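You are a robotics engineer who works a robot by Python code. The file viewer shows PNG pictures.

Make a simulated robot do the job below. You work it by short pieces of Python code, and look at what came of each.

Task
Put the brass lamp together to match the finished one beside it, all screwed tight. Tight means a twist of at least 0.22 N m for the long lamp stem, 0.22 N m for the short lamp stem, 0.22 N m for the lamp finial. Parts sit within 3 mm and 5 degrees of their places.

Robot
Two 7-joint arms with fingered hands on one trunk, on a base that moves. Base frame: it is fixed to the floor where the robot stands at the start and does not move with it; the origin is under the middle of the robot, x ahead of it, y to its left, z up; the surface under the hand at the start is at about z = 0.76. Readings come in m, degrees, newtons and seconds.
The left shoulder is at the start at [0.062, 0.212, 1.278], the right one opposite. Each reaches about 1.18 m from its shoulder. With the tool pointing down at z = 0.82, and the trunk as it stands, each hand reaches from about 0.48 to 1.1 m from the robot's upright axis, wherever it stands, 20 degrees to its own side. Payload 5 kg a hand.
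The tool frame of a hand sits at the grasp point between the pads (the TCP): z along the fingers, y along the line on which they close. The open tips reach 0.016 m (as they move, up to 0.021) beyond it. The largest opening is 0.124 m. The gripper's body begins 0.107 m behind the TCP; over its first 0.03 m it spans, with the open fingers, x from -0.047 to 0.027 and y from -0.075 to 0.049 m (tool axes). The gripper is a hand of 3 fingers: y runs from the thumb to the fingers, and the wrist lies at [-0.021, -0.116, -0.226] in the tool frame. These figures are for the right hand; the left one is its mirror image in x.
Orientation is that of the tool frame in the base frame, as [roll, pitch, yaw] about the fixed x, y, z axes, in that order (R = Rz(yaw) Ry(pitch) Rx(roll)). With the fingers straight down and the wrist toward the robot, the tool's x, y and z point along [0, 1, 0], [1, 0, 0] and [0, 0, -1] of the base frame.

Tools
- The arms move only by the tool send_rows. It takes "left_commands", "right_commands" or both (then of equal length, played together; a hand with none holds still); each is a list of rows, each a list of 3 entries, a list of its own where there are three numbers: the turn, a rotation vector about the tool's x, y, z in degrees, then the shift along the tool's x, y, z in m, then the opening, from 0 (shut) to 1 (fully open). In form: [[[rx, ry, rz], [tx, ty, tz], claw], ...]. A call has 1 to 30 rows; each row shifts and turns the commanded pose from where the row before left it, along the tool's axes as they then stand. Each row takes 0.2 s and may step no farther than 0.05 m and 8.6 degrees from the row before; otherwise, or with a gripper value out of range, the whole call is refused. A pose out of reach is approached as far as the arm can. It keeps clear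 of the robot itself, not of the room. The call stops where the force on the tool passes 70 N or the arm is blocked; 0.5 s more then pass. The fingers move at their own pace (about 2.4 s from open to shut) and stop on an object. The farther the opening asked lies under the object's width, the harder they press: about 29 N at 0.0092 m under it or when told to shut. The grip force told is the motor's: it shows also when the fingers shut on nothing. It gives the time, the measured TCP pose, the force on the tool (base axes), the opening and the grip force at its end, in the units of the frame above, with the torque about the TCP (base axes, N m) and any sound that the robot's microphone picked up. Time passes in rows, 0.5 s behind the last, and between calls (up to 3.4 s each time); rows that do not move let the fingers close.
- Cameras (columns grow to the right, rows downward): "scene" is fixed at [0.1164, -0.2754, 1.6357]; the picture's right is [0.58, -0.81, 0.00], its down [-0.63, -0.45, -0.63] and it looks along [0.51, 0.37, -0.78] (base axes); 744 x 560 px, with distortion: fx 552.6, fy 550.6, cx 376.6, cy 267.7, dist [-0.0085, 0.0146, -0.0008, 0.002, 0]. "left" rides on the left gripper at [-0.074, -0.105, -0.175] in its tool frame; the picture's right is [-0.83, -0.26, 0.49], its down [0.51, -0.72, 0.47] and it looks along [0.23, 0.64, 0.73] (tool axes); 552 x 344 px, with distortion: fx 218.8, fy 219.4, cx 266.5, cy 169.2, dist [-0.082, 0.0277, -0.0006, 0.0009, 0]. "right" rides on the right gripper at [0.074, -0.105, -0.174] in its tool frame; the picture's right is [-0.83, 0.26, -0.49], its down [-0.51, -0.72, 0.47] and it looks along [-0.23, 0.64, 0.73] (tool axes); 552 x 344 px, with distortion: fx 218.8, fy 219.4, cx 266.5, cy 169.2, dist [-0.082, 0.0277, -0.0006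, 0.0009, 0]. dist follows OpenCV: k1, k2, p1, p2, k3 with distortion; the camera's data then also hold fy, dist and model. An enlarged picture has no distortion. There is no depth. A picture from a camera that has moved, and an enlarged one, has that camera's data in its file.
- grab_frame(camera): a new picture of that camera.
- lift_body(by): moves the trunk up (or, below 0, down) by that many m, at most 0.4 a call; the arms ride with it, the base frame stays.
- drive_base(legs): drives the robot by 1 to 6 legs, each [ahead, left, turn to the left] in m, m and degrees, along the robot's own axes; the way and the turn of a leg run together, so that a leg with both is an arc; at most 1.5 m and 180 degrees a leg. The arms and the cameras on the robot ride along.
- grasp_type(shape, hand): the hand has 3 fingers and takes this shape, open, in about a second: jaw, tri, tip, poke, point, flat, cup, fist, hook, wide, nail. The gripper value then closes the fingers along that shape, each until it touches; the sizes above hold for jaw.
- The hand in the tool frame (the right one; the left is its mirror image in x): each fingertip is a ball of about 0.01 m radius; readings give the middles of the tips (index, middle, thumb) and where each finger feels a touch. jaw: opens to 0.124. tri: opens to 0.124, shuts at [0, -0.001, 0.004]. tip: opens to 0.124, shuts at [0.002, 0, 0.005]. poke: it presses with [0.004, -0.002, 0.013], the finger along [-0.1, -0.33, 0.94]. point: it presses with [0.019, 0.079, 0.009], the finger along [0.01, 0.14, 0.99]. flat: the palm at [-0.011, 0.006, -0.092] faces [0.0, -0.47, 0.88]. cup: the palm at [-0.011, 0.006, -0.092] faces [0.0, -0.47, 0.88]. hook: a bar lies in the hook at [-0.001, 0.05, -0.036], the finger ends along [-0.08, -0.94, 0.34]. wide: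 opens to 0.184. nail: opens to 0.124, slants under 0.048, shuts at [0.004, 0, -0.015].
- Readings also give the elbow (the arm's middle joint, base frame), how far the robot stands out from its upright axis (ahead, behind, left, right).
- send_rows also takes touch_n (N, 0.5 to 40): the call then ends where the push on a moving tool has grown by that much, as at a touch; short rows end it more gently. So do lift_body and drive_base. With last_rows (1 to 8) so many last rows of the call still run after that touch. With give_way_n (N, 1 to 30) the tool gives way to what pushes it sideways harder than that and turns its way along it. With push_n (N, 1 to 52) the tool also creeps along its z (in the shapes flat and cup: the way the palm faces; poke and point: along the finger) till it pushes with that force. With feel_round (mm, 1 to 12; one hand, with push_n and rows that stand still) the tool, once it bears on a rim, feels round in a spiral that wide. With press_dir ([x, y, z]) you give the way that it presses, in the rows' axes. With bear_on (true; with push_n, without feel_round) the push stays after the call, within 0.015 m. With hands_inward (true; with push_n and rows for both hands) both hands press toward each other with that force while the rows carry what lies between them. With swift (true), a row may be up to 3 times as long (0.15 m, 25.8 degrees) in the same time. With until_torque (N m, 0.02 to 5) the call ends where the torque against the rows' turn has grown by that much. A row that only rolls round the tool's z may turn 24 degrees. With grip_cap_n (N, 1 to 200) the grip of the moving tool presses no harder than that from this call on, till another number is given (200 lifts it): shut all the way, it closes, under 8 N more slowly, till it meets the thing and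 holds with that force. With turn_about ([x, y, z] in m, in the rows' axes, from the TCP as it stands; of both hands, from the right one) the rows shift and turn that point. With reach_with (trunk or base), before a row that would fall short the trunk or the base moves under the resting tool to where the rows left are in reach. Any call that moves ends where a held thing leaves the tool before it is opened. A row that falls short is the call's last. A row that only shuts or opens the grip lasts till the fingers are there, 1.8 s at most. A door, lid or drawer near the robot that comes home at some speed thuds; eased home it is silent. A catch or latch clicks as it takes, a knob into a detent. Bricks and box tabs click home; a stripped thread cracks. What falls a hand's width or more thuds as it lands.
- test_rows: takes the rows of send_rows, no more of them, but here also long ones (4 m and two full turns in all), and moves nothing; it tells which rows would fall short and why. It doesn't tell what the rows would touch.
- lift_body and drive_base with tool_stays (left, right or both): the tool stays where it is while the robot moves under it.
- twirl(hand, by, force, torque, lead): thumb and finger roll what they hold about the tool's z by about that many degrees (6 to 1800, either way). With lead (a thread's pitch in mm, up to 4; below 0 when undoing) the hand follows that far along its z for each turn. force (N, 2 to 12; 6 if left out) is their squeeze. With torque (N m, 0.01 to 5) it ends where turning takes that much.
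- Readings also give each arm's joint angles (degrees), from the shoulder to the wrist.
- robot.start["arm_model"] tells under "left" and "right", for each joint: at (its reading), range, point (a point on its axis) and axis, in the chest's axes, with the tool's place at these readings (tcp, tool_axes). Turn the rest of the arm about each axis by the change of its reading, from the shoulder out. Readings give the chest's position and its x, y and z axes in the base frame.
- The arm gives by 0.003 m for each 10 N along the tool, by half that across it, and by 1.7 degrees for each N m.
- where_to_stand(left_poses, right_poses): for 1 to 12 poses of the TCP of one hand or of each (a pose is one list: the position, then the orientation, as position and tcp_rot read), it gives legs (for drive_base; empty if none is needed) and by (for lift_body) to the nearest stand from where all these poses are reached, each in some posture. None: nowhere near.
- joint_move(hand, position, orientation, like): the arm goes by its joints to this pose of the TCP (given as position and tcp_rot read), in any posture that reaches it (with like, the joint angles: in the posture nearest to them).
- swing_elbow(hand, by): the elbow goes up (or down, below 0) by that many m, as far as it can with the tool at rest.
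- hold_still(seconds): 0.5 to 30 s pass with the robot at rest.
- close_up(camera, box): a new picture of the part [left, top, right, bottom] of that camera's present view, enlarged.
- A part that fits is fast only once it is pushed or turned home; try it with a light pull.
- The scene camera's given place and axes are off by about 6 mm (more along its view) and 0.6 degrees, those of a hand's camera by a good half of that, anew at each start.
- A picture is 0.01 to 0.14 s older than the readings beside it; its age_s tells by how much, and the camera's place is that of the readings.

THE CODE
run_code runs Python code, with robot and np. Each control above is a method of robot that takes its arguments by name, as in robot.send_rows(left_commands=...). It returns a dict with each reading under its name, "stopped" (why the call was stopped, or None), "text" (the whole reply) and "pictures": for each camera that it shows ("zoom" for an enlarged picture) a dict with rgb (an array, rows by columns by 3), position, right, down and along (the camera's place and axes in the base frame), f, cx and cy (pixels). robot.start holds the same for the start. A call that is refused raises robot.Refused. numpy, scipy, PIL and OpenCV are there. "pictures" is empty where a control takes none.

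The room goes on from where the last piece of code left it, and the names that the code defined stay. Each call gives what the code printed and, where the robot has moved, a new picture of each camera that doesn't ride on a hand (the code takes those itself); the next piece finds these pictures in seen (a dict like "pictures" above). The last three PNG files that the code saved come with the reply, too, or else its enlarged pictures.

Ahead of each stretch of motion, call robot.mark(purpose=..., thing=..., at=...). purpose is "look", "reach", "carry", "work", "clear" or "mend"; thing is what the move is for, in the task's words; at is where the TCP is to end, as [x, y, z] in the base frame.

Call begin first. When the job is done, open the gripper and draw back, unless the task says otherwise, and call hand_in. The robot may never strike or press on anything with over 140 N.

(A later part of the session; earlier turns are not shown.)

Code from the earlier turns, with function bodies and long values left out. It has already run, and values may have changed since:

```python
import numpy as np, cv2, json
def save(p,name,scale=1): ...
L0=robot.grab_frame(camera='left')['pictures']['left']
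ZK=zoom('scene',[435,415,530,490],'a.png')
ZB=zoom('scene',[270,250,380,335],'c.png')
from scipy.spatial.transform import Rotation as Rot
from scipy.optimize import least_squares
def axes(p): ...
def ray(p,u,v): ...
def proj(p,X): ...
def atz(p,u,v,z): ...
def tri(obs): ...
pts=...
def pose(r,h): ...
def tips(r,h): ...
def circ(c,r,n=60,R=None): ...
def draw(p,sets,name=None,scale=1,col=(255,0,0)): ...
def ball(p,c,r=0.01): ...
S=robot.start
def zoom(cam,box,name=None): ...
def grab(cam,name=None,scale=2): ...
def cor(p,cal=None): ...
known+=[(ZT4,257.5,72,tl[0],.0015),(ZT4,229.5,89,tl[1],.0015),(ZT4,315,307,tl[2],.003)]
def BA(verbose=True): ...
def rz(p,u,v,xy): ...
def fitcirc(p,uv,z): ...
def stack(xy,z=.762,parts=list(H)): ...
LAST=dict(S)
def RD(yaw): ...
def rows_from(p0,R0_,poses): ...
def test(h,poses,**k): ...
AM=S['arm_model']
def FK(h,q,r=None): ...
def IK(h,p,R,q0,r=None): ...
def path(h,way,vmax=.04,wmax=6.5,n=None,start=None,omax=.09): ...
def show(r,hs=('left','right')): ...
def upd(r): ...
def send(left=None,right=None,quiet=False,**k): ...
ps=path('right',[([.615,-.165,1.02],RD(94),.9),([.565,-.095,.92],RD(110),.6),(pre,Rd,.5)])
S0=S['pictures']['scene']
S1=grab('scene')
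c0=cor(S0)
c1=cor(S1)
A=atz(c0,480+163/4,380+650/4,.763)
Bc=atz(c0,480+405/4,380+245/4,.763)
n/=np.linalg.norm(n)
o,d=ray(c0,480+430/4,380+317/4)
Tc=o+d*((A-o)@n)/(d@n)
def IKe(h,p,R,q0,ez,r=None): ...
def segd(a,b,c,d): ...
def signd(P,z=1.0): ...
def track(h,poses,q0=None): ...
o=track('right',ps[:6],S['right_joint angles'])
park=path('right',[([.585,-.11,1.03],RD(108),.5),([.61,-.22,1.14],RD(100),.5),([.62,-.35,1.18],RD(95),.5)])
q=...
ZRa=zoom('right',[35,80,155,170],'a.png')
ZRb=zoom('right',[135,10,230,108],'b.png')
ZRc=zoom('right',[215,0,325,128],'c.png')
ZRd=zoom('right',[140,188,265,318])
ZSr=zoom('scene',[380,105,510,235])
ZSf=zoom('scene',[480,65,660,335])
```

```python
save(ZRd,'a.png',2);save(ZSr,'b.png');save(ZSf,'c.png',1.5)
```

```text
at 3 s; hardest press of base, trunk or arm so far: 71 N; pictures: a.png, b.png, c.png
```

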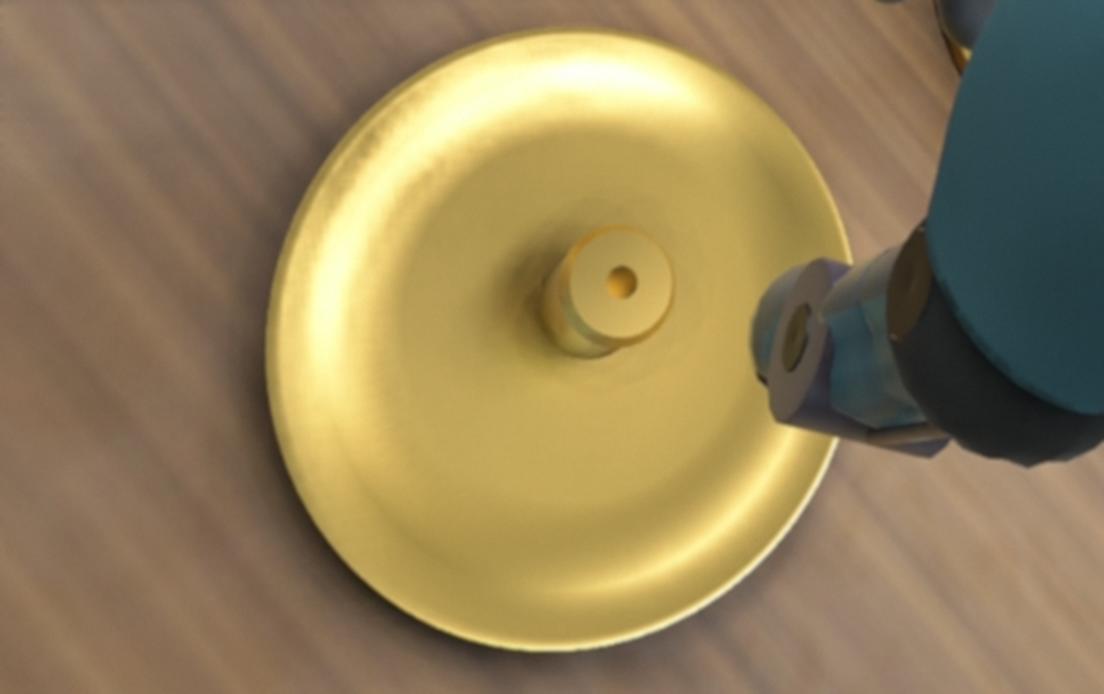

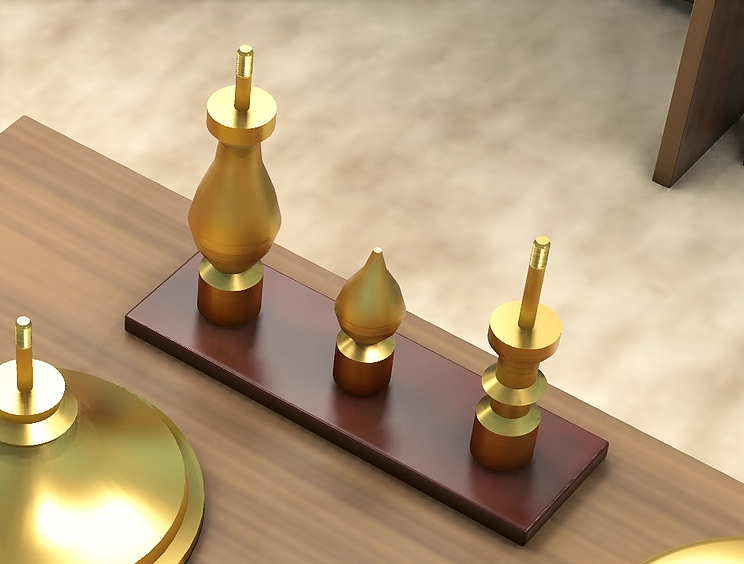

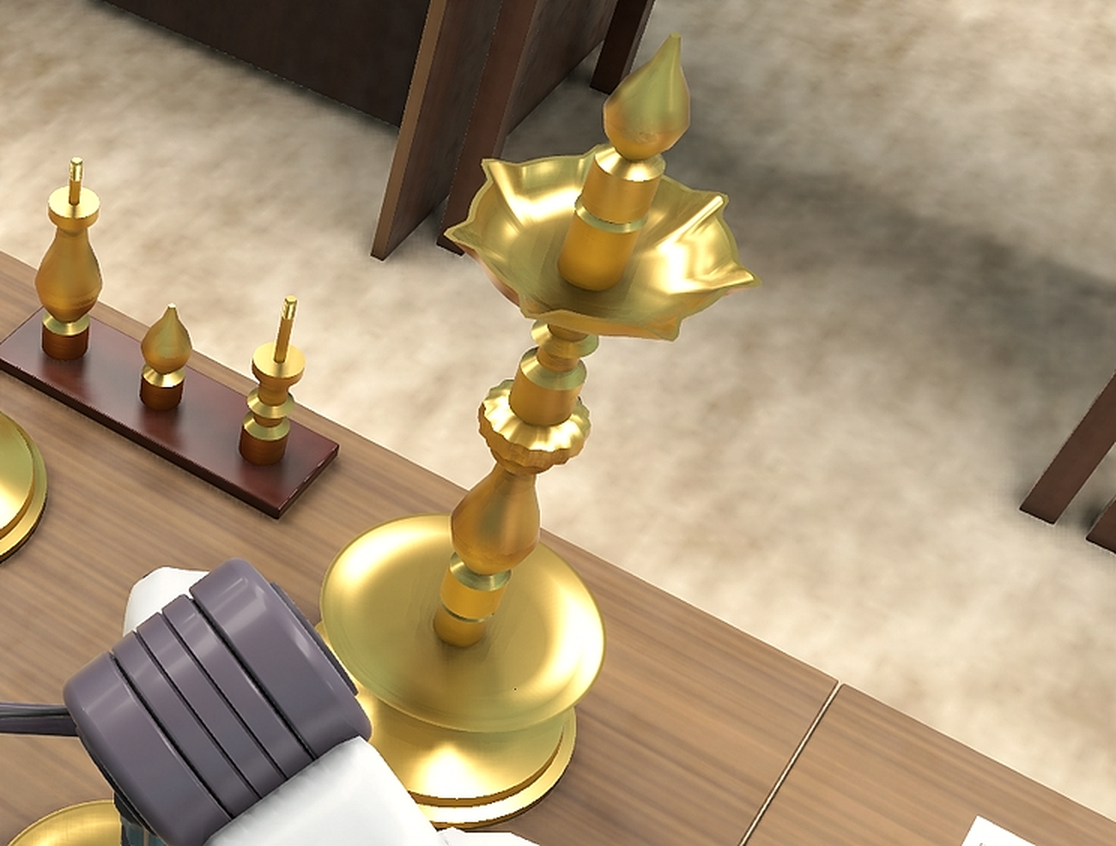

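```python
pts['bowl_top']=[(ZB,362,256),(ZRa,293.5,135.5)]
pts['dish_top'].append((ZRd,310.7,141))
pts['base_tip'].append((ZRb,341,50)); pts['base_top'].append((ZRb,322,120))
pts['long_tip'].append((ZRc,274,3.5)); pts['fin_tip'].append((ZRc,291,161.5)); pts['short_tip']+=[(ZRc,391,185),(ZSr,542,240.5)]
pts['rackA'].append((ZRc,138,149.5)); pts['tablecorner'].append((ZRb,370,33))
pts['bowl_t1']=[(ZB,590,381),(ZRa,454,290)]; pts['bowl_t2']=[(ZB,410,501),(ZRa,253,331)]; pts['bowl_t3']=[(ZB,193,457),(ZRa,45,232)]; pts['bowl_t4']=[(ZB,595,208),(ZRa,508,179)]
W=BA()
robot.mark(purpose='mend',thing='right arm clear of the sign',at=[.62,-.35,1.18])
r=send(right=park)
```

```text
scene [ 3.6271 -1.4005 -1.7881] [-0.6526  0.0635  0.1281] sd [2.6 2.6 1.7] [0.14 0.14 0.08]
left [ 3.3229 -2.3256  3.9905] [0.0561 0.1345 0.2945] sd [1.3 1.1 2.1] [0.17 0.19 0.13]
right [3.5304 2.4902 5.5494] [-0.086   0.0215  0.5963] sd [0.9 1.1 1.6] [0.13 0.1  0.09]
base_tip [0.77   0.2176 0.8837] [1.3 1.  1.5] [0.1, 0.1, 0.3, 0.3]
base_top [0.7693 0.2173 0.8424] [1.3 1.  1.6] [0.2, 0.3, 0.4, 0.7]
long_tip [0.9361 0.2075 0.9382] [1.7 1.  1.6] [0.1, 0.3, 0.6, 0.5]
long_top [0.9364 0.2075 0.9042] [1.8 1.1 1.7] [0.2, 0.0, 0.1]
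fin_tip [0.932  0.1228 0.8597] [1.8 1.  1.8] [0.2, 0.2, 0.8, 0.3, 0.8]
short_tip [0.9272 0.0379 0.9115] [1.9 0.9 1.8] [0.8, 0.5, 0.4, 0.4]
short_top [0.9273 0.0385 0.8602] [1.9 1.  1.9] [0.2, 0.0, 0.2]
rackA [0.9001 0.2485 0.7722] [1.7 1.2 1.9] [0.3, 0.3, 0.4, 0.4, 0.8]
rackB [0.8863 0.0018 0.7753] [1.9 1.1 2.2] [1.7, 0.4, 1.6]
dish_top [ 0.5589 -0.0804  0.7916] [1.1 0.8 2.2] [0.1, 0.2, 0.3]
tablecorner [1.0121 0.3977 0.765 ] [2.7 2.2 2.5] [0.7, 0.6, 0.5, 0.3]
bowl_top [0.5551 0.1562 0.8017] [1.6 2.2 3.6] [0.0, 0.0]
bowl_t1 [0.5668 0.0848 0.7854] [3.2 3.1 7.1] [0.4, 0.4]
bowl_t2 [0.5084 0.1034 0.7812] [1.4 1.8 3.8] [0.1, 0.1]
bowl_t3 [0.4842 0.1611 0.7825] [1.  1.7 3. ] [0.1, 0.1]
bowl_t4 [0.618  0.1215 0.7827] [4.  3.7 7.2] [0.1, 0.1]
cost 26.587366171852842
t 5.9 stopped None
right [0.6185, -0.3514, 1.1822] [179.7, 0.0, 94.9] F [-0.1, -1.2, -0.9] T [-0.04, 0.01, -0.01] gap 0.0605 grip 0.0 
   tips [[0.0075, 0.0398, 0.0059], [-0.0147, 0.04, 0.0049], [0.0009, -0.0405, 0.0027]] q [75.7, 68.7, -26.8, 124.7, -110.7, 91.1, -142.1]
   right joints allow a turn about the tool's z of [280.0, -20.0]
   hardest press of base, trunk or arm so far 71 N
   stops so far 1
at 6 s; hardest press of base, trunk or arm so far: 71 N; pictures: scene
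```

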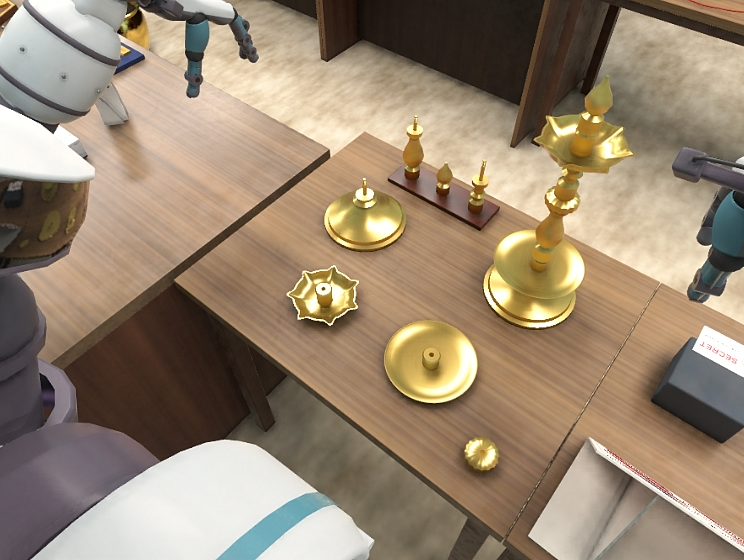

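```python
route=[('via',[.65,.30,1.0],78),('predish',[.559,-.08,.85],55),('dish',[.559,-.08,.788],55),('c',[.60,.0,.93],60),('lamp',[.77,.218,.93],70),('lamp',[.77,.218,.87],70),('up',[.77,.218,.97],70),('long',[.936,.208,.97],70),('long',[.936,.208,.90],70),('up',[.9,.208,1.03],70),('scr',[.77,.218,1.0],70),('up',[.75,.2,1.07],70),('k',[.47,-.21,.9],35),('knob',[.461,-.234,.78],35),('up',[.6,0,1.0],50),('lamp',[.77,.218,1.06],70),('short',[.927,.038,.95],65),('short',[.927,.038,.86],65),('up',[.9,.1,1.14],70),('scr',[.77,.218,1.11],70),('up',[.75,.2,1.19],70),('b',[.56,.16,.9],70),('bowl',[.555,.156,.795],70),('up',[.6,.17,1.15],70),('lamp',[.77,.218,1.21],70),('fin',[.932,.123,1.1],65),('fin',[.932,.123,.82],65),('up',[.9,.15,1.22],70),('scr',[.77,.218,1.22],70)]
def simroute(q):
    st=pose(LAST,'left')
    for nm,p,yaw in route:
        pl=path('left',[(p,RD(yaw),.5)],start=st,vmax=.05); o=track('left',pl,q); q,e,P=o[-1]; st=(np.array(p),RD(yaw))
        fl=np.linspace(P[3],P[5],20); dl=np.linalg.norm(fl[:,:2]-[.805,-.152],axis=1).min()
        print(nm,p,q.round(0),round(max(a[1] for a in o),1),'elbow',P[3].round(2),'min ez',round(min(a[2][3][2] for a in o),2),'to lamp',round(dl,2))
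pL,RL=pose(LAST,'left')
for dz in (.12,):
    q,e=IKe('left',pL,RL,LAST['left_joint angles'],LAST['left_elbow'][2]+dz); print(dz,q.round(0),e,FK('left',q)[2][3]); simroute(q)
```

```text
0.12 [ 57.  70. -19. 109.  63. -76.  25.] 0.0001614196790246693 [0.1859 0.656  1.147 ]
via [0.65, 0.3, 1.0] [ 56.  60. -27. 123.  53. -79.  32.] 0.0 elbow [0.22 0.62 1.08] min ez 1.08 to lamp 0.56
predish [0.559, -0.08, 0.85] [ 58.  25. -57. 123.  25. -84.  34.] 0.0 elbow [0.33 0.39 0.92] min ez 0.92 to lamp 0.36
dish [0.559, -0.08, 0.788] [ 54.  26. -59. 118.  21. -77.  33.] 0.0 elbow [0.3 0.4 0.9] min ez 0.9 to lamp 0.36
c [0.6, 0.0, 0.93] [ 62.  32. -49. 126.  35. -88.  34.] 0.0 elbow [0.34 0.44 0.96] min ez 0.91 to lamp 0.37
lamp [0.77, 0.218, 0.93] [ 65.  43. -37. 104.  47. -75.  19.] 0.0 elbow [0.32 0.52 1.02] min ez 0.97 to lamp 0.45
lamp [0.77, 0.218, 0.87] [ 61.  42. -39. 102.  45. -70.  18.] 0.0 elbow [0.31 0.52 1.  ] min ez 1.0 to lamp 0.45
up [0.77, 0.218, 0.97] [ 68.  43. -37. 105.  49. -78.  19.] 0.0 elbow [0.34 0.52 1.04] min ez 1.01 to lamp 0.45
long [0.936, 0.208, 0.97] [ 82.  29. -40.  74.  49. -72.   5.] 0.0 elbow [0.44 0.42 1.07] min ez 1.04 to lamp 0.42
long [0.936, 0.208, 0.9] [ 78.  29. -41.  71.  47. -67.   4.] 0.0 elbow [0.43 0.42 1.04] min ez 1.04 to lamp 0.42
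up [0.9, 0.208, 1.03] [ 82.  32. -39.  82.  50. -79.  10.] 0.0 elbow [0.43 0.45 1.08] min ez 1.05 to lamp 0.42
scr [0.77, 0.218, 1.0] [ 70.  43. -36. 106.  51. -81.  20.] 0.0 elbow [0.35 0.52 1.05] min ez 1.05 to lamp 0.45
up [0.75, 0.2, 1.07] [ 75.  42. -35. 110.  53. -88.  23.] 0.0 elbow [0.37 0.52 1.07] min ez 1.05 to lamp 0.44
k [0.47, -0.21, 0.9] [ 65.  14. -66. 123.  31. -87.  29.] 0.0 elbow [0.38 0.29 0.93] min ez 0.93 to lamp 0.39
knob [0.461, -0.234, 0.78] [ 58.  14. -73. 115.  22. -75.  28.] 0.0 elbow [0.34 0.3  0.89] min ez 0.89 to lamp 0.39
up [0.6, 0, 1.0] [ 71.  33. -48. 126.  48. -88.  28.] 0.0 elbow [0.38 0.45 1.01] min ez 0.9 to lamp 0.37
lamp [0.77, 0.218, 1.06] [ 76.  44. -37. 106.  55. -85.  21.] 0.0 elbow [0.36 0.53 1.08] min ez 1.02 to lamp 0.45
short [0.927, 0.038, 0.95] [ 84.  19. -48.  73.  44. -71.  12.] 0.0 elbow [0.47 0.34 1.07] min ez 1.06 to lamp 0.26
short [0.927, 0.038, 0.86] [ 79.  18. -49.  69.  42. -64.  11.] 0.0 elbow [0.45 0.33 1.03] min ez 1.03 to lamp 0.26
up [0.9, 0.1, 1.14] [ 93.  24. -43.  81.  49. -87.  18.] 0.0 elbow [0.49 0.39 1.14] min ez 1.04 to lamp 0.31
scr [0.77, 0.218, 1.11] [ 80.  43. -35. 106.  56. -90.  21.] 0.0 elbow [0.38 0.52 1.1 ] min ez 1.1 to lamp 0.45
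up [0.75, 0.2, 1.19] [ 87.  41. -35. 107.  60. -97.  24.] 0.0 elbow [0.41 0.51 1.14] min ez 1.11 to lamp 0.44
b [0.56, 0.16, 0.9] [ 50.  53. -40. 134.  37. -79.  40.] 0.0 elbow [0.22 0.58 1.01] min ez 1.01 to lamp 0.51
bowl [0.555, 0.156, 0.795] [ 42.  51. -44. 128.  27. -69.  39.] 0.0 elbow [0.19 0.57 0.98] min ez 0.98 to lamp 0.51
up [0.6, 0.17, 1.15] [  78.   47.  -32.  131.   62. -101.   39.] 0.0 elbow [0.35 0.55 1.1 ] min ez 0.98 to lamp 0.49
lamp [0.77, 0.218, 1.21] [ 90.  41. -34. 103.  60. -97.  21.] 0.0 elbow [0.42 0.51 1.15] min ez 1.11 to lamp 0.45
fin [0.932, 0.123, 1.1] [ 92.  24. -43.  74.  52. -81.   8.] 0.0 elbow [0.49 0.39 1.14] min ez 1.14 to lamp 0.34
fin [0.932, 0.123, 0.82] [ 76.  23. -47.  67.  46. -60.   3.] 0.0 elbow [0.43 0.37 1.02] min ez 1.02 to lamp 0.34
up [0.9, 0.15, 1.22] [ 99.  27. -41.  79.  54. -91.  14.] 0.0 elbow [0.49 0.4  1.19] min ez 1.02 to lamp 0.36
scr [0.77, 0.218, 1.22] [ 91.  40. -34. 102.  61. -98.  21.] 0.0 elbow [0.42 0.5  1.16] min ez 1.16 to lamp 0.45
at 6 s; hardest press of base, trunk or arm so far: 71 N; pictures: none, as the robot has not moved
```

```python
D=W['dish_top']
robot.mark(purpose='reach',thing='lamp drip dish',at=[float(D[0]),float(D[1]),.788])
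r=send(left=path('left',[([.655,.30,1.0],RD(78),.75)]))
print(r['left_elbow'])
r=upd(robot.swing_elbow(hand='left',by=.09)); show(r,['left']); print(r['left_elbow'])
L1=grab('left','a.png')
def zat(cam,X,half,name=None,ref=None):
    ref=ref or grab(cam); u,v=proj(cor(ref),X)[0]; h,w=np.asarray(ref['rgb']).shape[:2]
    hx=half; hy=half*h/w
    u=np.clip(u,hx,w-hx);v=np.clip(v,hy,h-hy)
    return zoom(cam,[u-hx,v-hy,u+hx,v+hy],name)
Z1a=zat('left',W['base_top'],46,ref=L1); save(Z1a,'b.png',2)
Z1b=zat('left',W['bowl_top'],60,ref=L1); save(Z1b,'c.png',2)
```

```text
t 7.8 stopped None
left [0.6547, 0.2992, 1.0001] [179.8, -0.1, 78.2] F [-0.3, -0.9, 0.4] T [-0.01, -0.02, -0.01] gap 0.0936 grip 0.0 
   tips [[-0.0076, 0.0544, 0.0051], [0.0149, 0.0569, 0.0057], [-0.0001, -0.0552, 0.0033]] q [47.7, 42.9, -9.3, 123.0, 44.8, -93.3, 19.3]
   left joints allow a turn about the tool's z of [210.0, -120.0]
   hardest press of base, trunk or arm so far 71 N
   stops so far 1
[0.2389, 0.5322, 0.9671]
t 9.0 stopped None
left [0.6545, 0.2988, 0.9997] [179.9, -0.1, 78.2] F [0.0, 0.0, 0.4] T [0.0, 0.0, 0.01] gap 0.0943 grip 0.1 
   tips [[-0.0081, 0.0551, 0.0052], [0.0149, 0.0569, 0.0057], [-0.0005, -0.0573, 0.0039]] q [53.7, 56.2, -22.7, 123.0, 51.3, -82.4, 29.3]
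   hardest press of base, trunk or arm so far 71 N
   stops so far 1
[0.2314, 0.602, 1.0531]
at 9 s; hardest press of base, trunk or arm so far: 71 N; pictures: scene, a.png, b.png, c.png
```

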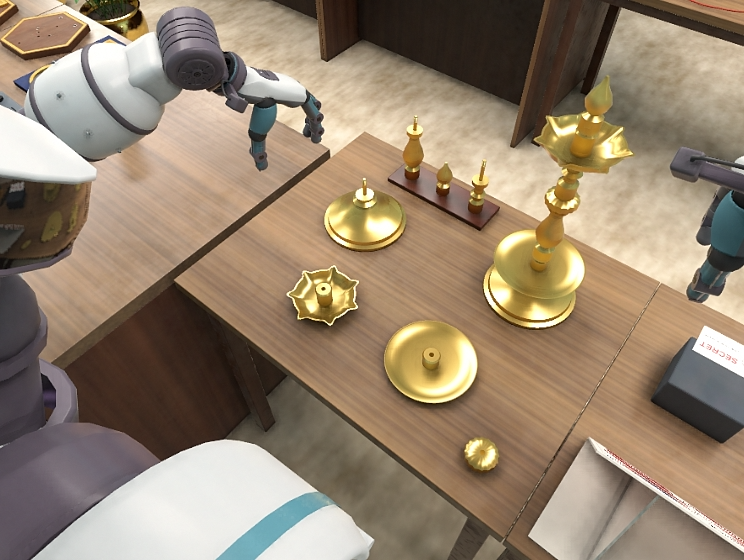

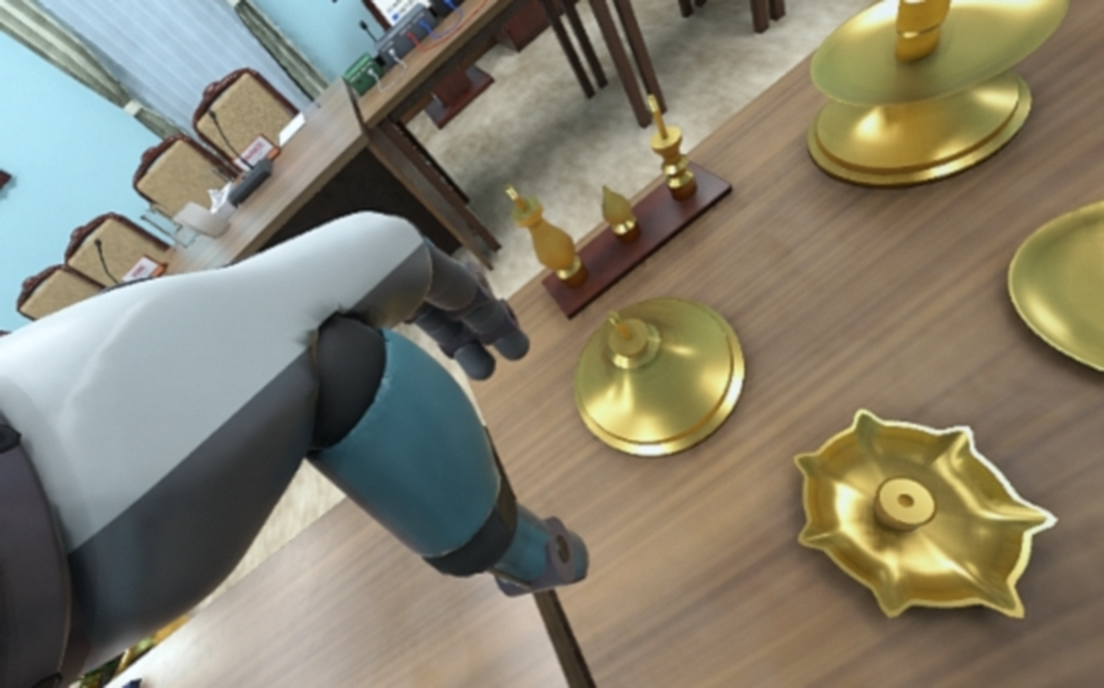

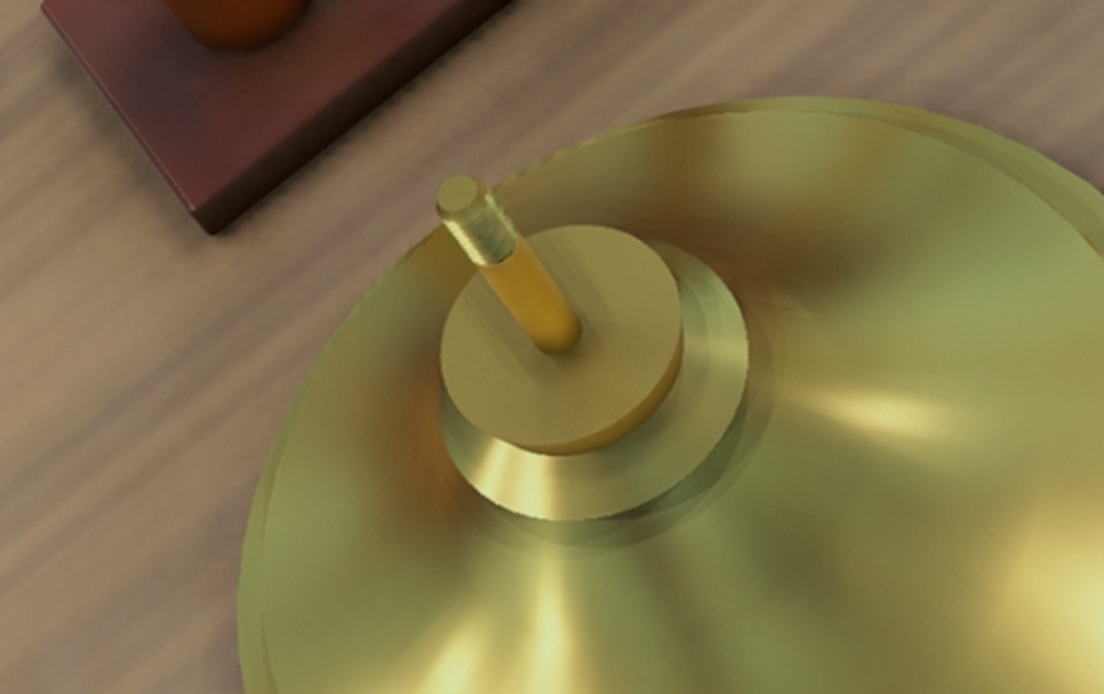

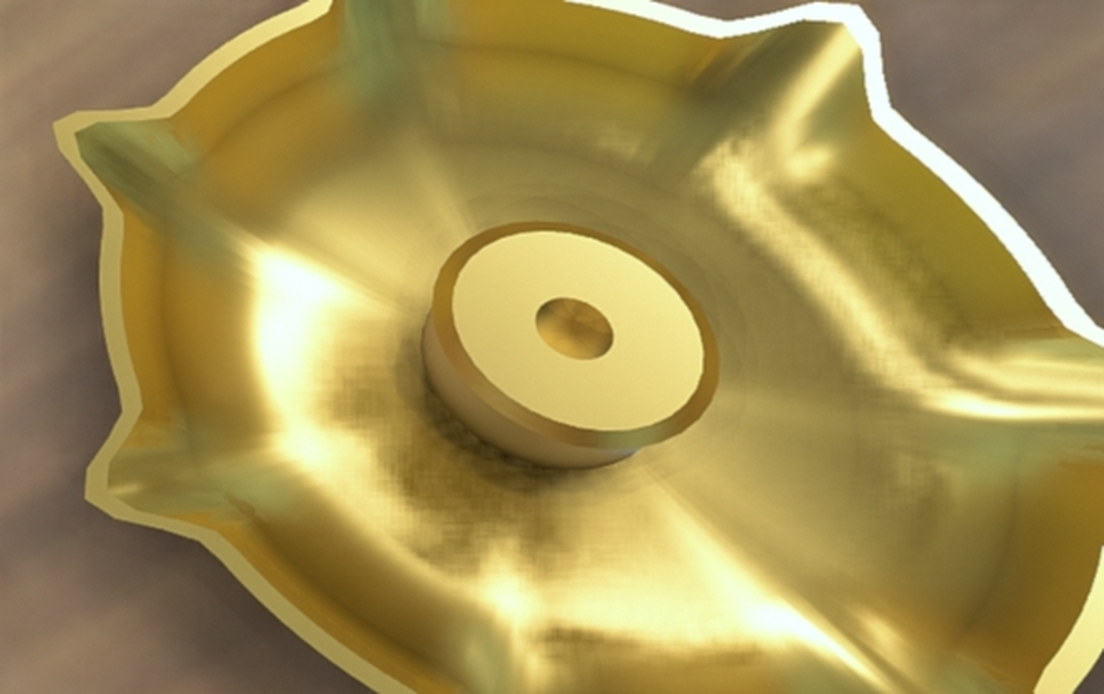

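```python
def half(u,v): return ((u+.5)/2-.5,(v+.5)/2-.5)
Z1c=zoom('left',[240,35,375,160]); save(Z1c,'a.png',2)
ST1=dict(LAST)
ZT5=zoom('scene',[235,85,345,180]); draw(cor(ZT5),[ball(cor(ZT5),c) for c in tips(LAST,'left')],'b.png')
ZT6=zoom('left',[205,130,305,200]); draw(cor(ZT6),[ball(cor(ZT6),c) for c in tips(LAST,'left')],'c.png',2)
```

```text
at 9 s; hardest press of base, trunk or arm so far: 71 N; pictures: a.png, b.png, c.png
```

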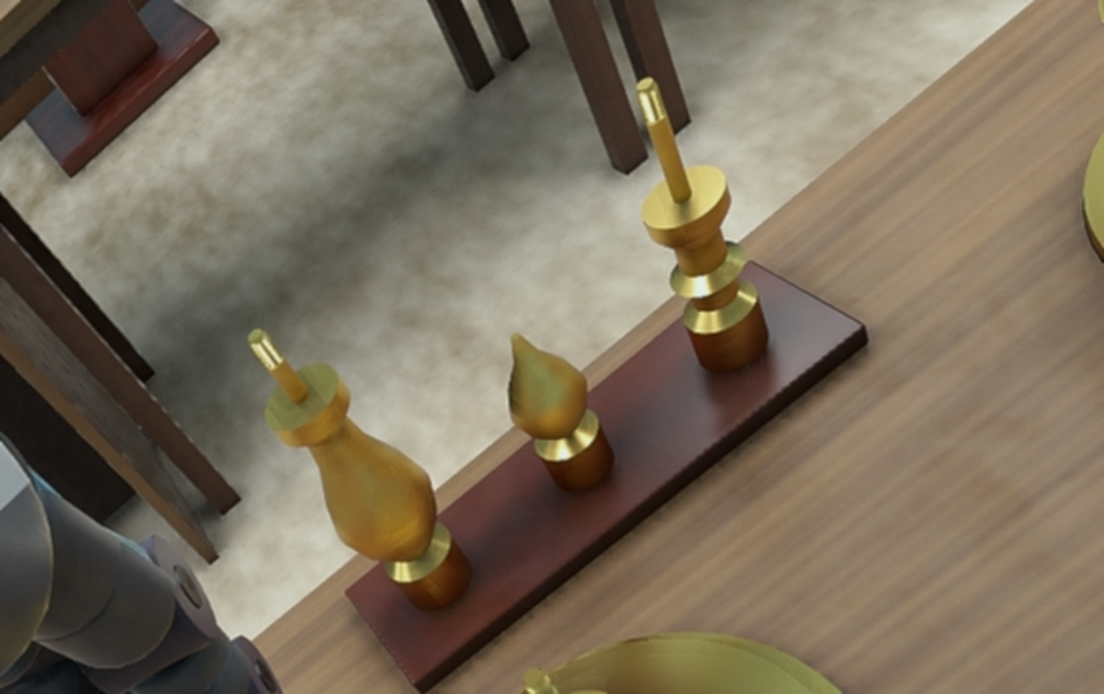

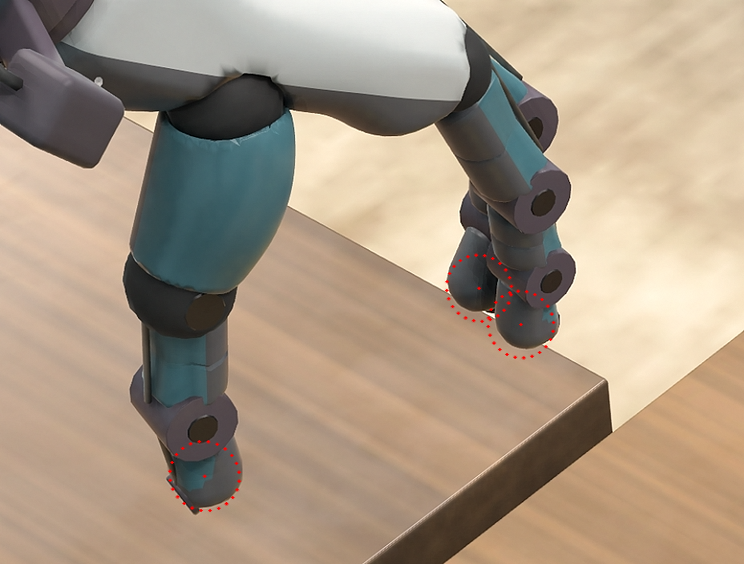

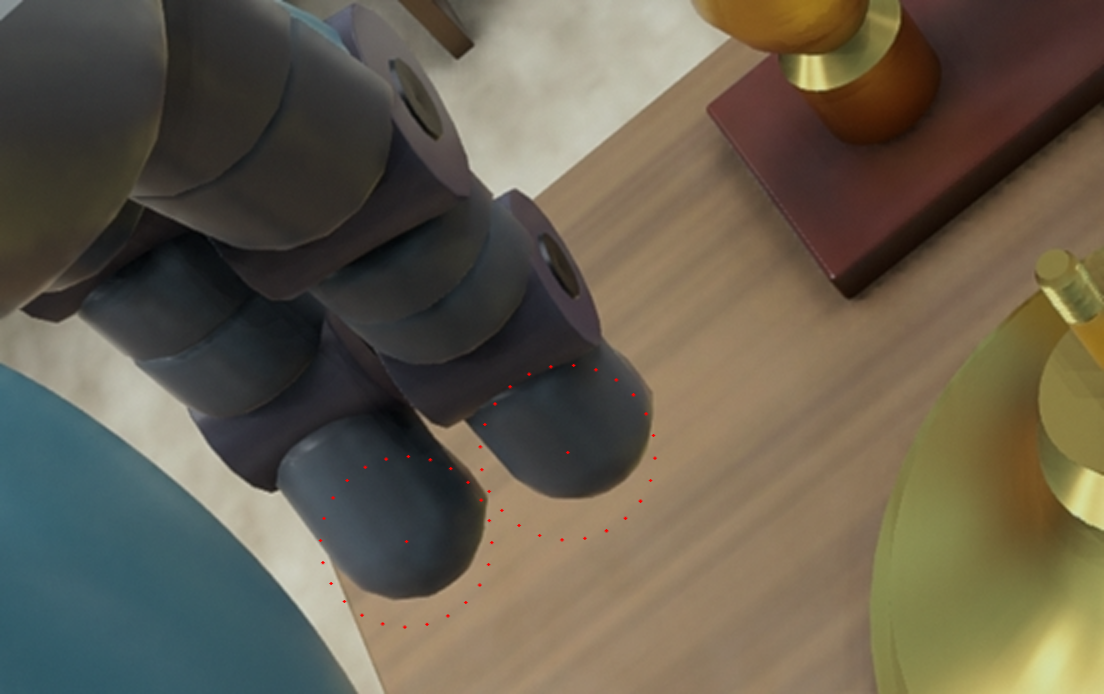

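```python
pts['base_tip'].append((Z1a,*half(458,194))); pts['base_top'].append((Z1a,*half(559,334))); pts['bowl_top'].append((Z1b,*half(574,328)))
pts['long_tip'].append((Z1c,*half(257,336))); pts['fin_tip'].append((Z1c,*half(516,337))); pts['short_tip'].append((Z1c,*half(646,84)))
pts['short_top'].append((Z1c,*half(682,196))); pts['long_top'].append((Z1c,*half(302,396)))
pts['rackA'].append((Z1a,*half(193,216))); pts['rackB'].append((Z1c,*half(865,326)))
known=[(p,u,v,X,.003) for p,u,v,X,s in known]
W=BA(); D=W['dish_top']
hubT=np.array([.004,.001,0]); Rd=RD(58)
pre=np.array([D[0],D[1],.845])-Rd@hubT
pl=path('left',[([.585,.05,.955],RD(66),.75),([pre[0]+.002,pre[1]+.015,.885],RD(59),.75),(pre,Rd,.75)])
print([P[3].round(2) for q,e,P in track('left',pl)][-1])
r=send(left=pl); print(pre,r['left_elbow'])
L2=grab('left','a.png'); Z2a=zat('left',D,46,ref=L2); save(Z2a,'b.png',2)
Z2b=zat('left',[.461,-.234,.78],46,ref=L2); save(Z2b,'c.png',2)
```

```text
scene [ 2.9137 -2.4977 -1.9845] [-0.7234  0.0697  0.0045] sd [2.6 2.7 1.9] [0.15 0.14 0.09]
left [ 0.7241 -0.6496  0.8063] [-0.1224  0.3676  0.0675] sd [1.1 1.3 1.7] [0.16 0.16 0.08]
right [3.6524 1.6091 3.4528] [-0.1743  0.0382  0.423 ] sd [1.  1.2 1.7] [0.14 0.11 0.1 ]
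base_tip [0.7678 0.2173 0.8849] [1.3 1.  1.6] [0.2, 0.5, 0.4, 0.3, 0.4]
base_top [0.7671 0.2169 0.8438] [1.3 1.  1.6] [0.2, 0.8, 0.3, 0.8, 0.2]
long_tip [0.9345 0.208  0.9388] [1.8 1.2 1.7] [0.1, 0.7, 0.7, 0.5, 0.3]
long_top [0.9348 0.2079 0.9049] [1.8 1.2 1.8] [0.2, 0.4, 0.3, 0.5]
fin_tip [0.93   0.1229 0.8609] [1.7 1.2 1.9] [0.2, 0.4, 0.9, 0.3, 0.9, 0.2]
short_tip [0.9252 0.0382 0.9133] [1.8 1.1 1.8] [1.2, 0.9, 0.4, 0.6, 0.6]
short_top [0.9252 0.0386 0.8623] [1.8 1.1 2. ] [0.4, 0.3, 0.4, 0.7]
rackA [0.8978 0.2484 0.773 ] [1.7 1.3 2. ] [0.6, 0.5, 0.5, 0.4, 0.6, 0.4]
rackB [0.8837 0.0016 0.7778] [1.8 1.2 2.1] [1.6, 0.5, 1.6, 0.5]
dish_top [ 0.5575 -0.0807  0.7942] [1.1 0.8 2.2] [0.1, 0.2, 0.1]
tablecorner [1.0102 0.398  0.765 ] [2.7 2.4 2.6] [1.0, 1.4, 0.5, 0.4]
bowl_top [0.5525 0.1541 0.8056] [1.1 0.9 1.7] [0.2, 0.2, 0.1]
bowl_t1 [0.5646 0.0836 0.7887] [3.1 3.  6.6] [0.3, 0.3]
bowl_t2 [0.5067 0.1024 0.7838] [1.4 1.7 3.5] [0.0, 0.0]
bowl_t3 [0.4825 0.1599 0.7849] [1.1 1.6 2.7] [0.2, 0.2]
bowl_t4 [0.6155 0.1202 0.786 ] [4.  3.6 7. ] [0.1, 0.1]
cost 30.625355709748135
[0.32 0.38 0.91]
t 12.2 stopped None
left [0.5562, -0.0839, 0.8456] [180.0, -0.1, 57.9] F [-0.1, 0.1, 0.6] T [0.01, 0.02, -0.01] gap 0.0943 grip 0.0 
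   tips [[-0.0081, 0.0551, 0.0052], [0.0158, 0.0564, 0.0044], [-0.0005, -0.0573, 0.0039]] q [56.0, 24.2, -56.8, 122.8, 21.7, -85.2, 35.7]
   left joints allow a turn about the tool's z of [230.0, -50.0]
   hardest press of base, trunk or arm so far 71 N
   stops so far 1
[ 0.5545 -0.0836  0.845 ] [0.316, 0.3783, 0.9102]
at 12 s; hardest press of base, trunk or arm so far: 71 N; pictures: scene, a.png, b.png, c.png
```

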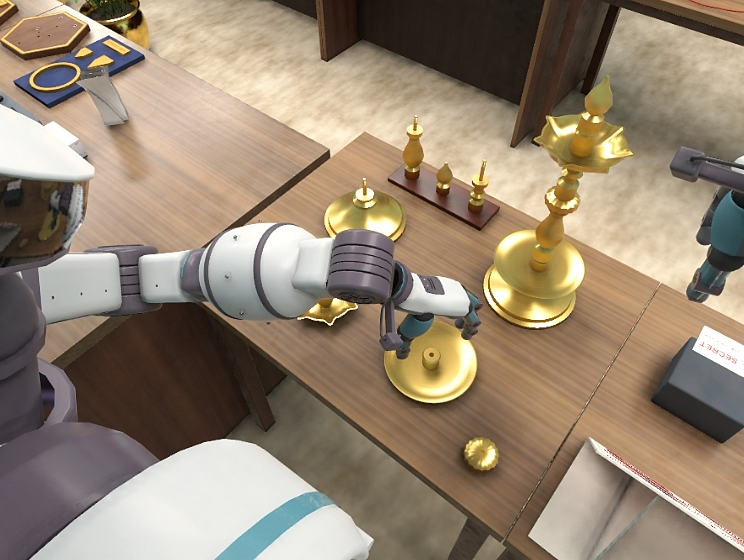

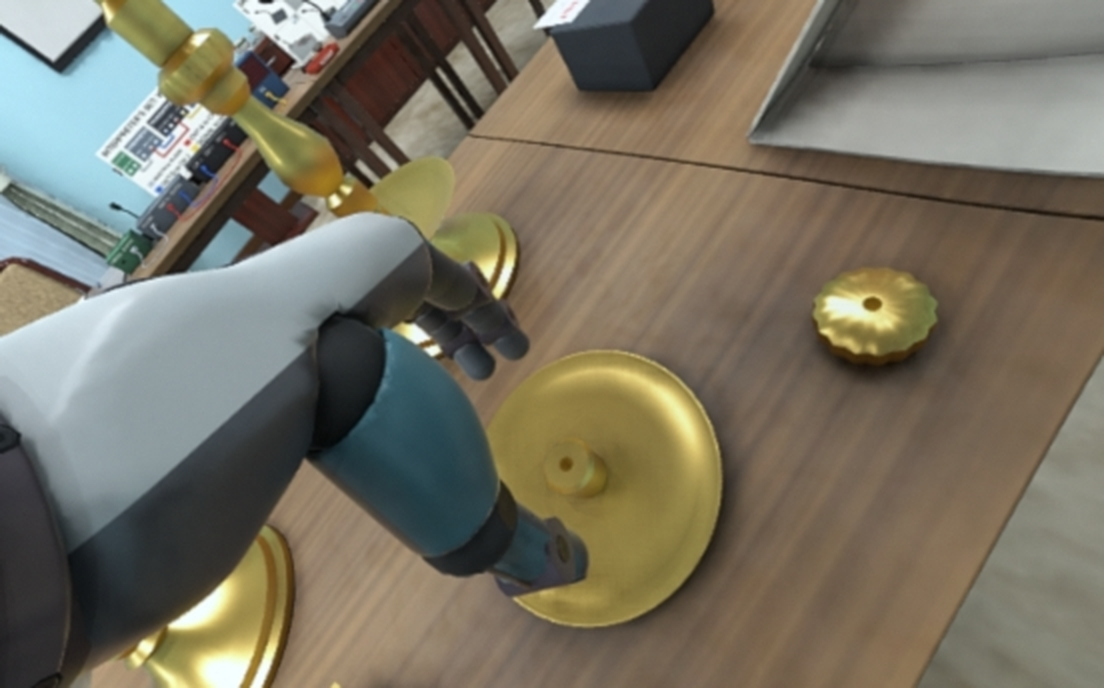

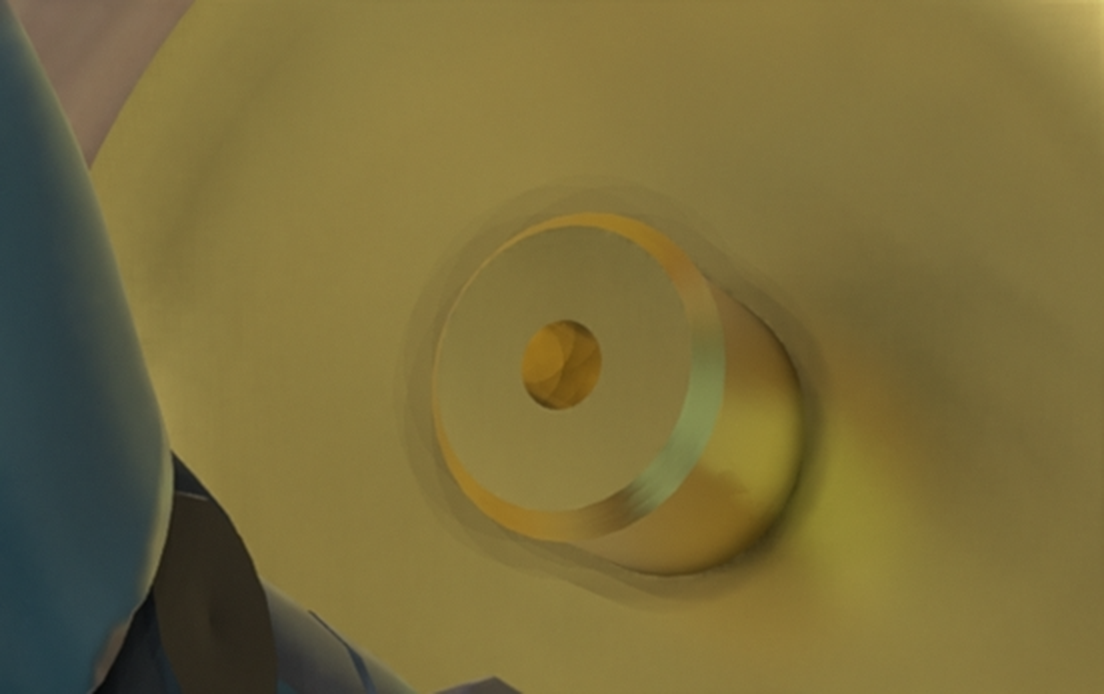

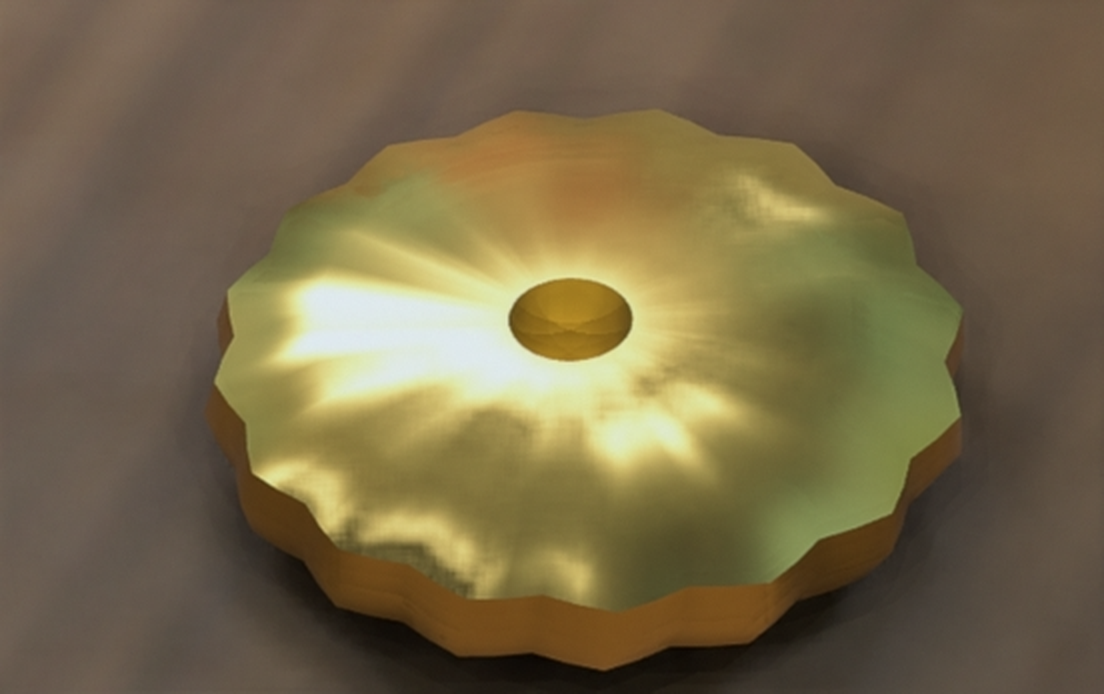

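```python
pts['dish_top'].append((Z2a,*half(562,365))); pts['knob_top']=[(ZK,371,280),(Z2b,*half(571,319))]
W=BA()
Za=zoom('scene',[625,265,745,445]); Zb=zoom('left',[225,0,395,90])
R2=grab('right','c.png')
save(Za,'a.png',1.5); save(Zb,'b.png',2)
```

```text
scene [ 2.0132 -1.9114 -1.6173] [-0.6936  0.1273  0.0966] sd [2.4 2.6 1.8] [0.15 0.14 0.07]
left [-0.0082 -1.4576  1.8729] [-0.1653  0.4569  0.1306] sd [1.  1.2 1.6] [0.17 0.15 0.08]
right [3.01   1.5494 4.1757] [-0.2141  0.0875  0.51  ] sd [0.9 1.1 1.6] [0.13 0.1  0.09]
base_tip [0.7687 0.2172 0.8843] [1.2 1.  1.5] [0.2, 0.6, 0.5, 0.4, 0.6]
base_top [0.768  0.2168 0.8432] [1.2 1.  1.6] [0.2, 0.9, 0.2, 0.7, 0.4]
long_tip [0.9355 0.2078 0.9381] [1.6 1.2 1.7] [0.1, 0.6, 0.7, 0.5, 0.3]
long_top [0.9358 0.2077 0.9042] [1.7 1.2 1.8] [0.1, 0.4, 0.3, 0.6]
fin_tip [0.9308 0.1227 0.8602] [1.7 1.1 1.8] [0.2, 0.4, 0.9, 0.3, 0.9, 0.2]
short_tip [0.926  0.0379 0.9125] [1.7 1.1 1.8] [1.2, 0.9, 0.5, 0.7, 0.7]
short_top [0.9259 0.0383 0.8615] [1.7 1.1 1.9] [0.4, 0.2, 0.3, 0.7]
rackA [0.8987 0.2482 0.7723] [1.6 1.3 1.9] [0.6, 0.8, 0.5, 0.6, 0.6, 0.4]
rackB [0.8841 0.0013 0.7772] [1.8 1.2 2.1] [1.6, 0.5, 1.7, 0.5]
dish_top [ 0.558  -0.0801  0.7919] [1.1 0.7 1.9] [0.3, 0.2, 0.5, 0.6]
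tablecorner [1.0119 0.3979 0.7641] [2.5 2.4 2.6] [1.2, 1.8, 0.6, 0.5]
bowl_top [0.5531 0.1543 0.805 ] [1.  0.9 1.6] [0.3, 0.2, 0.2]
bowl_t1 [0.5652 0.0841 0.7875] [3.  2.9 6.5] [0.3, 0.3]
bowl_t2 [0.5073 0.103  0.7827] [1.3 1.6 3.3] [0.0, 0.0]
bowl_t3 [0.4832 0.1606 0.7839] [1.1 1.5 2.6] [0.2, 0.2]
bowl_t4 [0.6162 0.1206 0.785 ] [3.9 3.6 6.9] [0.1, 0.1]
knob_top [ 0.4609 -0.2344  0.7852] [1.1 0.9 2.1] [0.0, 0.0]
cost 33.14690295497283
Traceback (most recent call last):
  File "code24", line 4, in <module>
    Za=zoom('scene',[625,265,745,445]); Zb=zoom('left',[225,0,395,90])
  File "code8", line 6, in zoom
    z=robot.close_up(camera=cam,box=[int(round(b)) for b in box])['pictures']['zoom']; z['cam']=cam
      ~~~~~~~~~~~~~~^^^^^^^^^^^^^^^^^^^^^^^^^^^^^^^^^^^^^^^^^^^^^
Refused: 745 is not a number from 0 to 744
at 12 s; hardest press of base, trunk or arm so far: 71 N; pictures: none, as the robot has not moved
```

```python
D=W['dish_top']; g=np.array([D[0],D[1],.787])-Rd@hubT
pl=path('left',[(g,Rd,.36)],n=6)
r=send(left=pl+[(g,Rd,.36),(g,Rd,0)]); print(g)
L3=grab('left','a.png'); Z3a=zat('left',D,46,ref=L3); save(Z3a,'b.png',2)
Z3s=zoom('scene',[370,310,495,410],'c.png'); GD=dict(LAST)
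```

```text
t 15.4 stopped None
left [0.554, -0.0815, 0.7865] [179.9, 0.0, 57.9] F [1.0, -1.3, -1.3] T [-0.02, -0.04, 0.0] gap 0.0206 grip 19.9 
   tips [[-0.0096, 0.0179, 0.0035], [0.016, 0.0198, 0.0051], [0.0002, -0.0201, 0.003]] q [52.0, 25.1, -58.4, 119.1, 17.9, -78.5, 35.0]
   left_mean force [0.38, -0.46, 0.13]
   left_touch [[-0.0051, 0.0133, 0.0034], [0.0107, 0.0149, 0.0049], [0.0011, -0.0123, 0.003]]
   right_mean force [-0.1, 0.06, -0.08]
   left joints allow a turn about the tool's z of [230.0, -100.0]
   hardest press of base, trunk or arm so far 71 N
   stops so far 1
[ 0.555  -0.0829  0.787 ]
at 15 s; hardest press of base, trunk or arm so far: 71 N; pictures: scene, a.png, b.png, c.png
```

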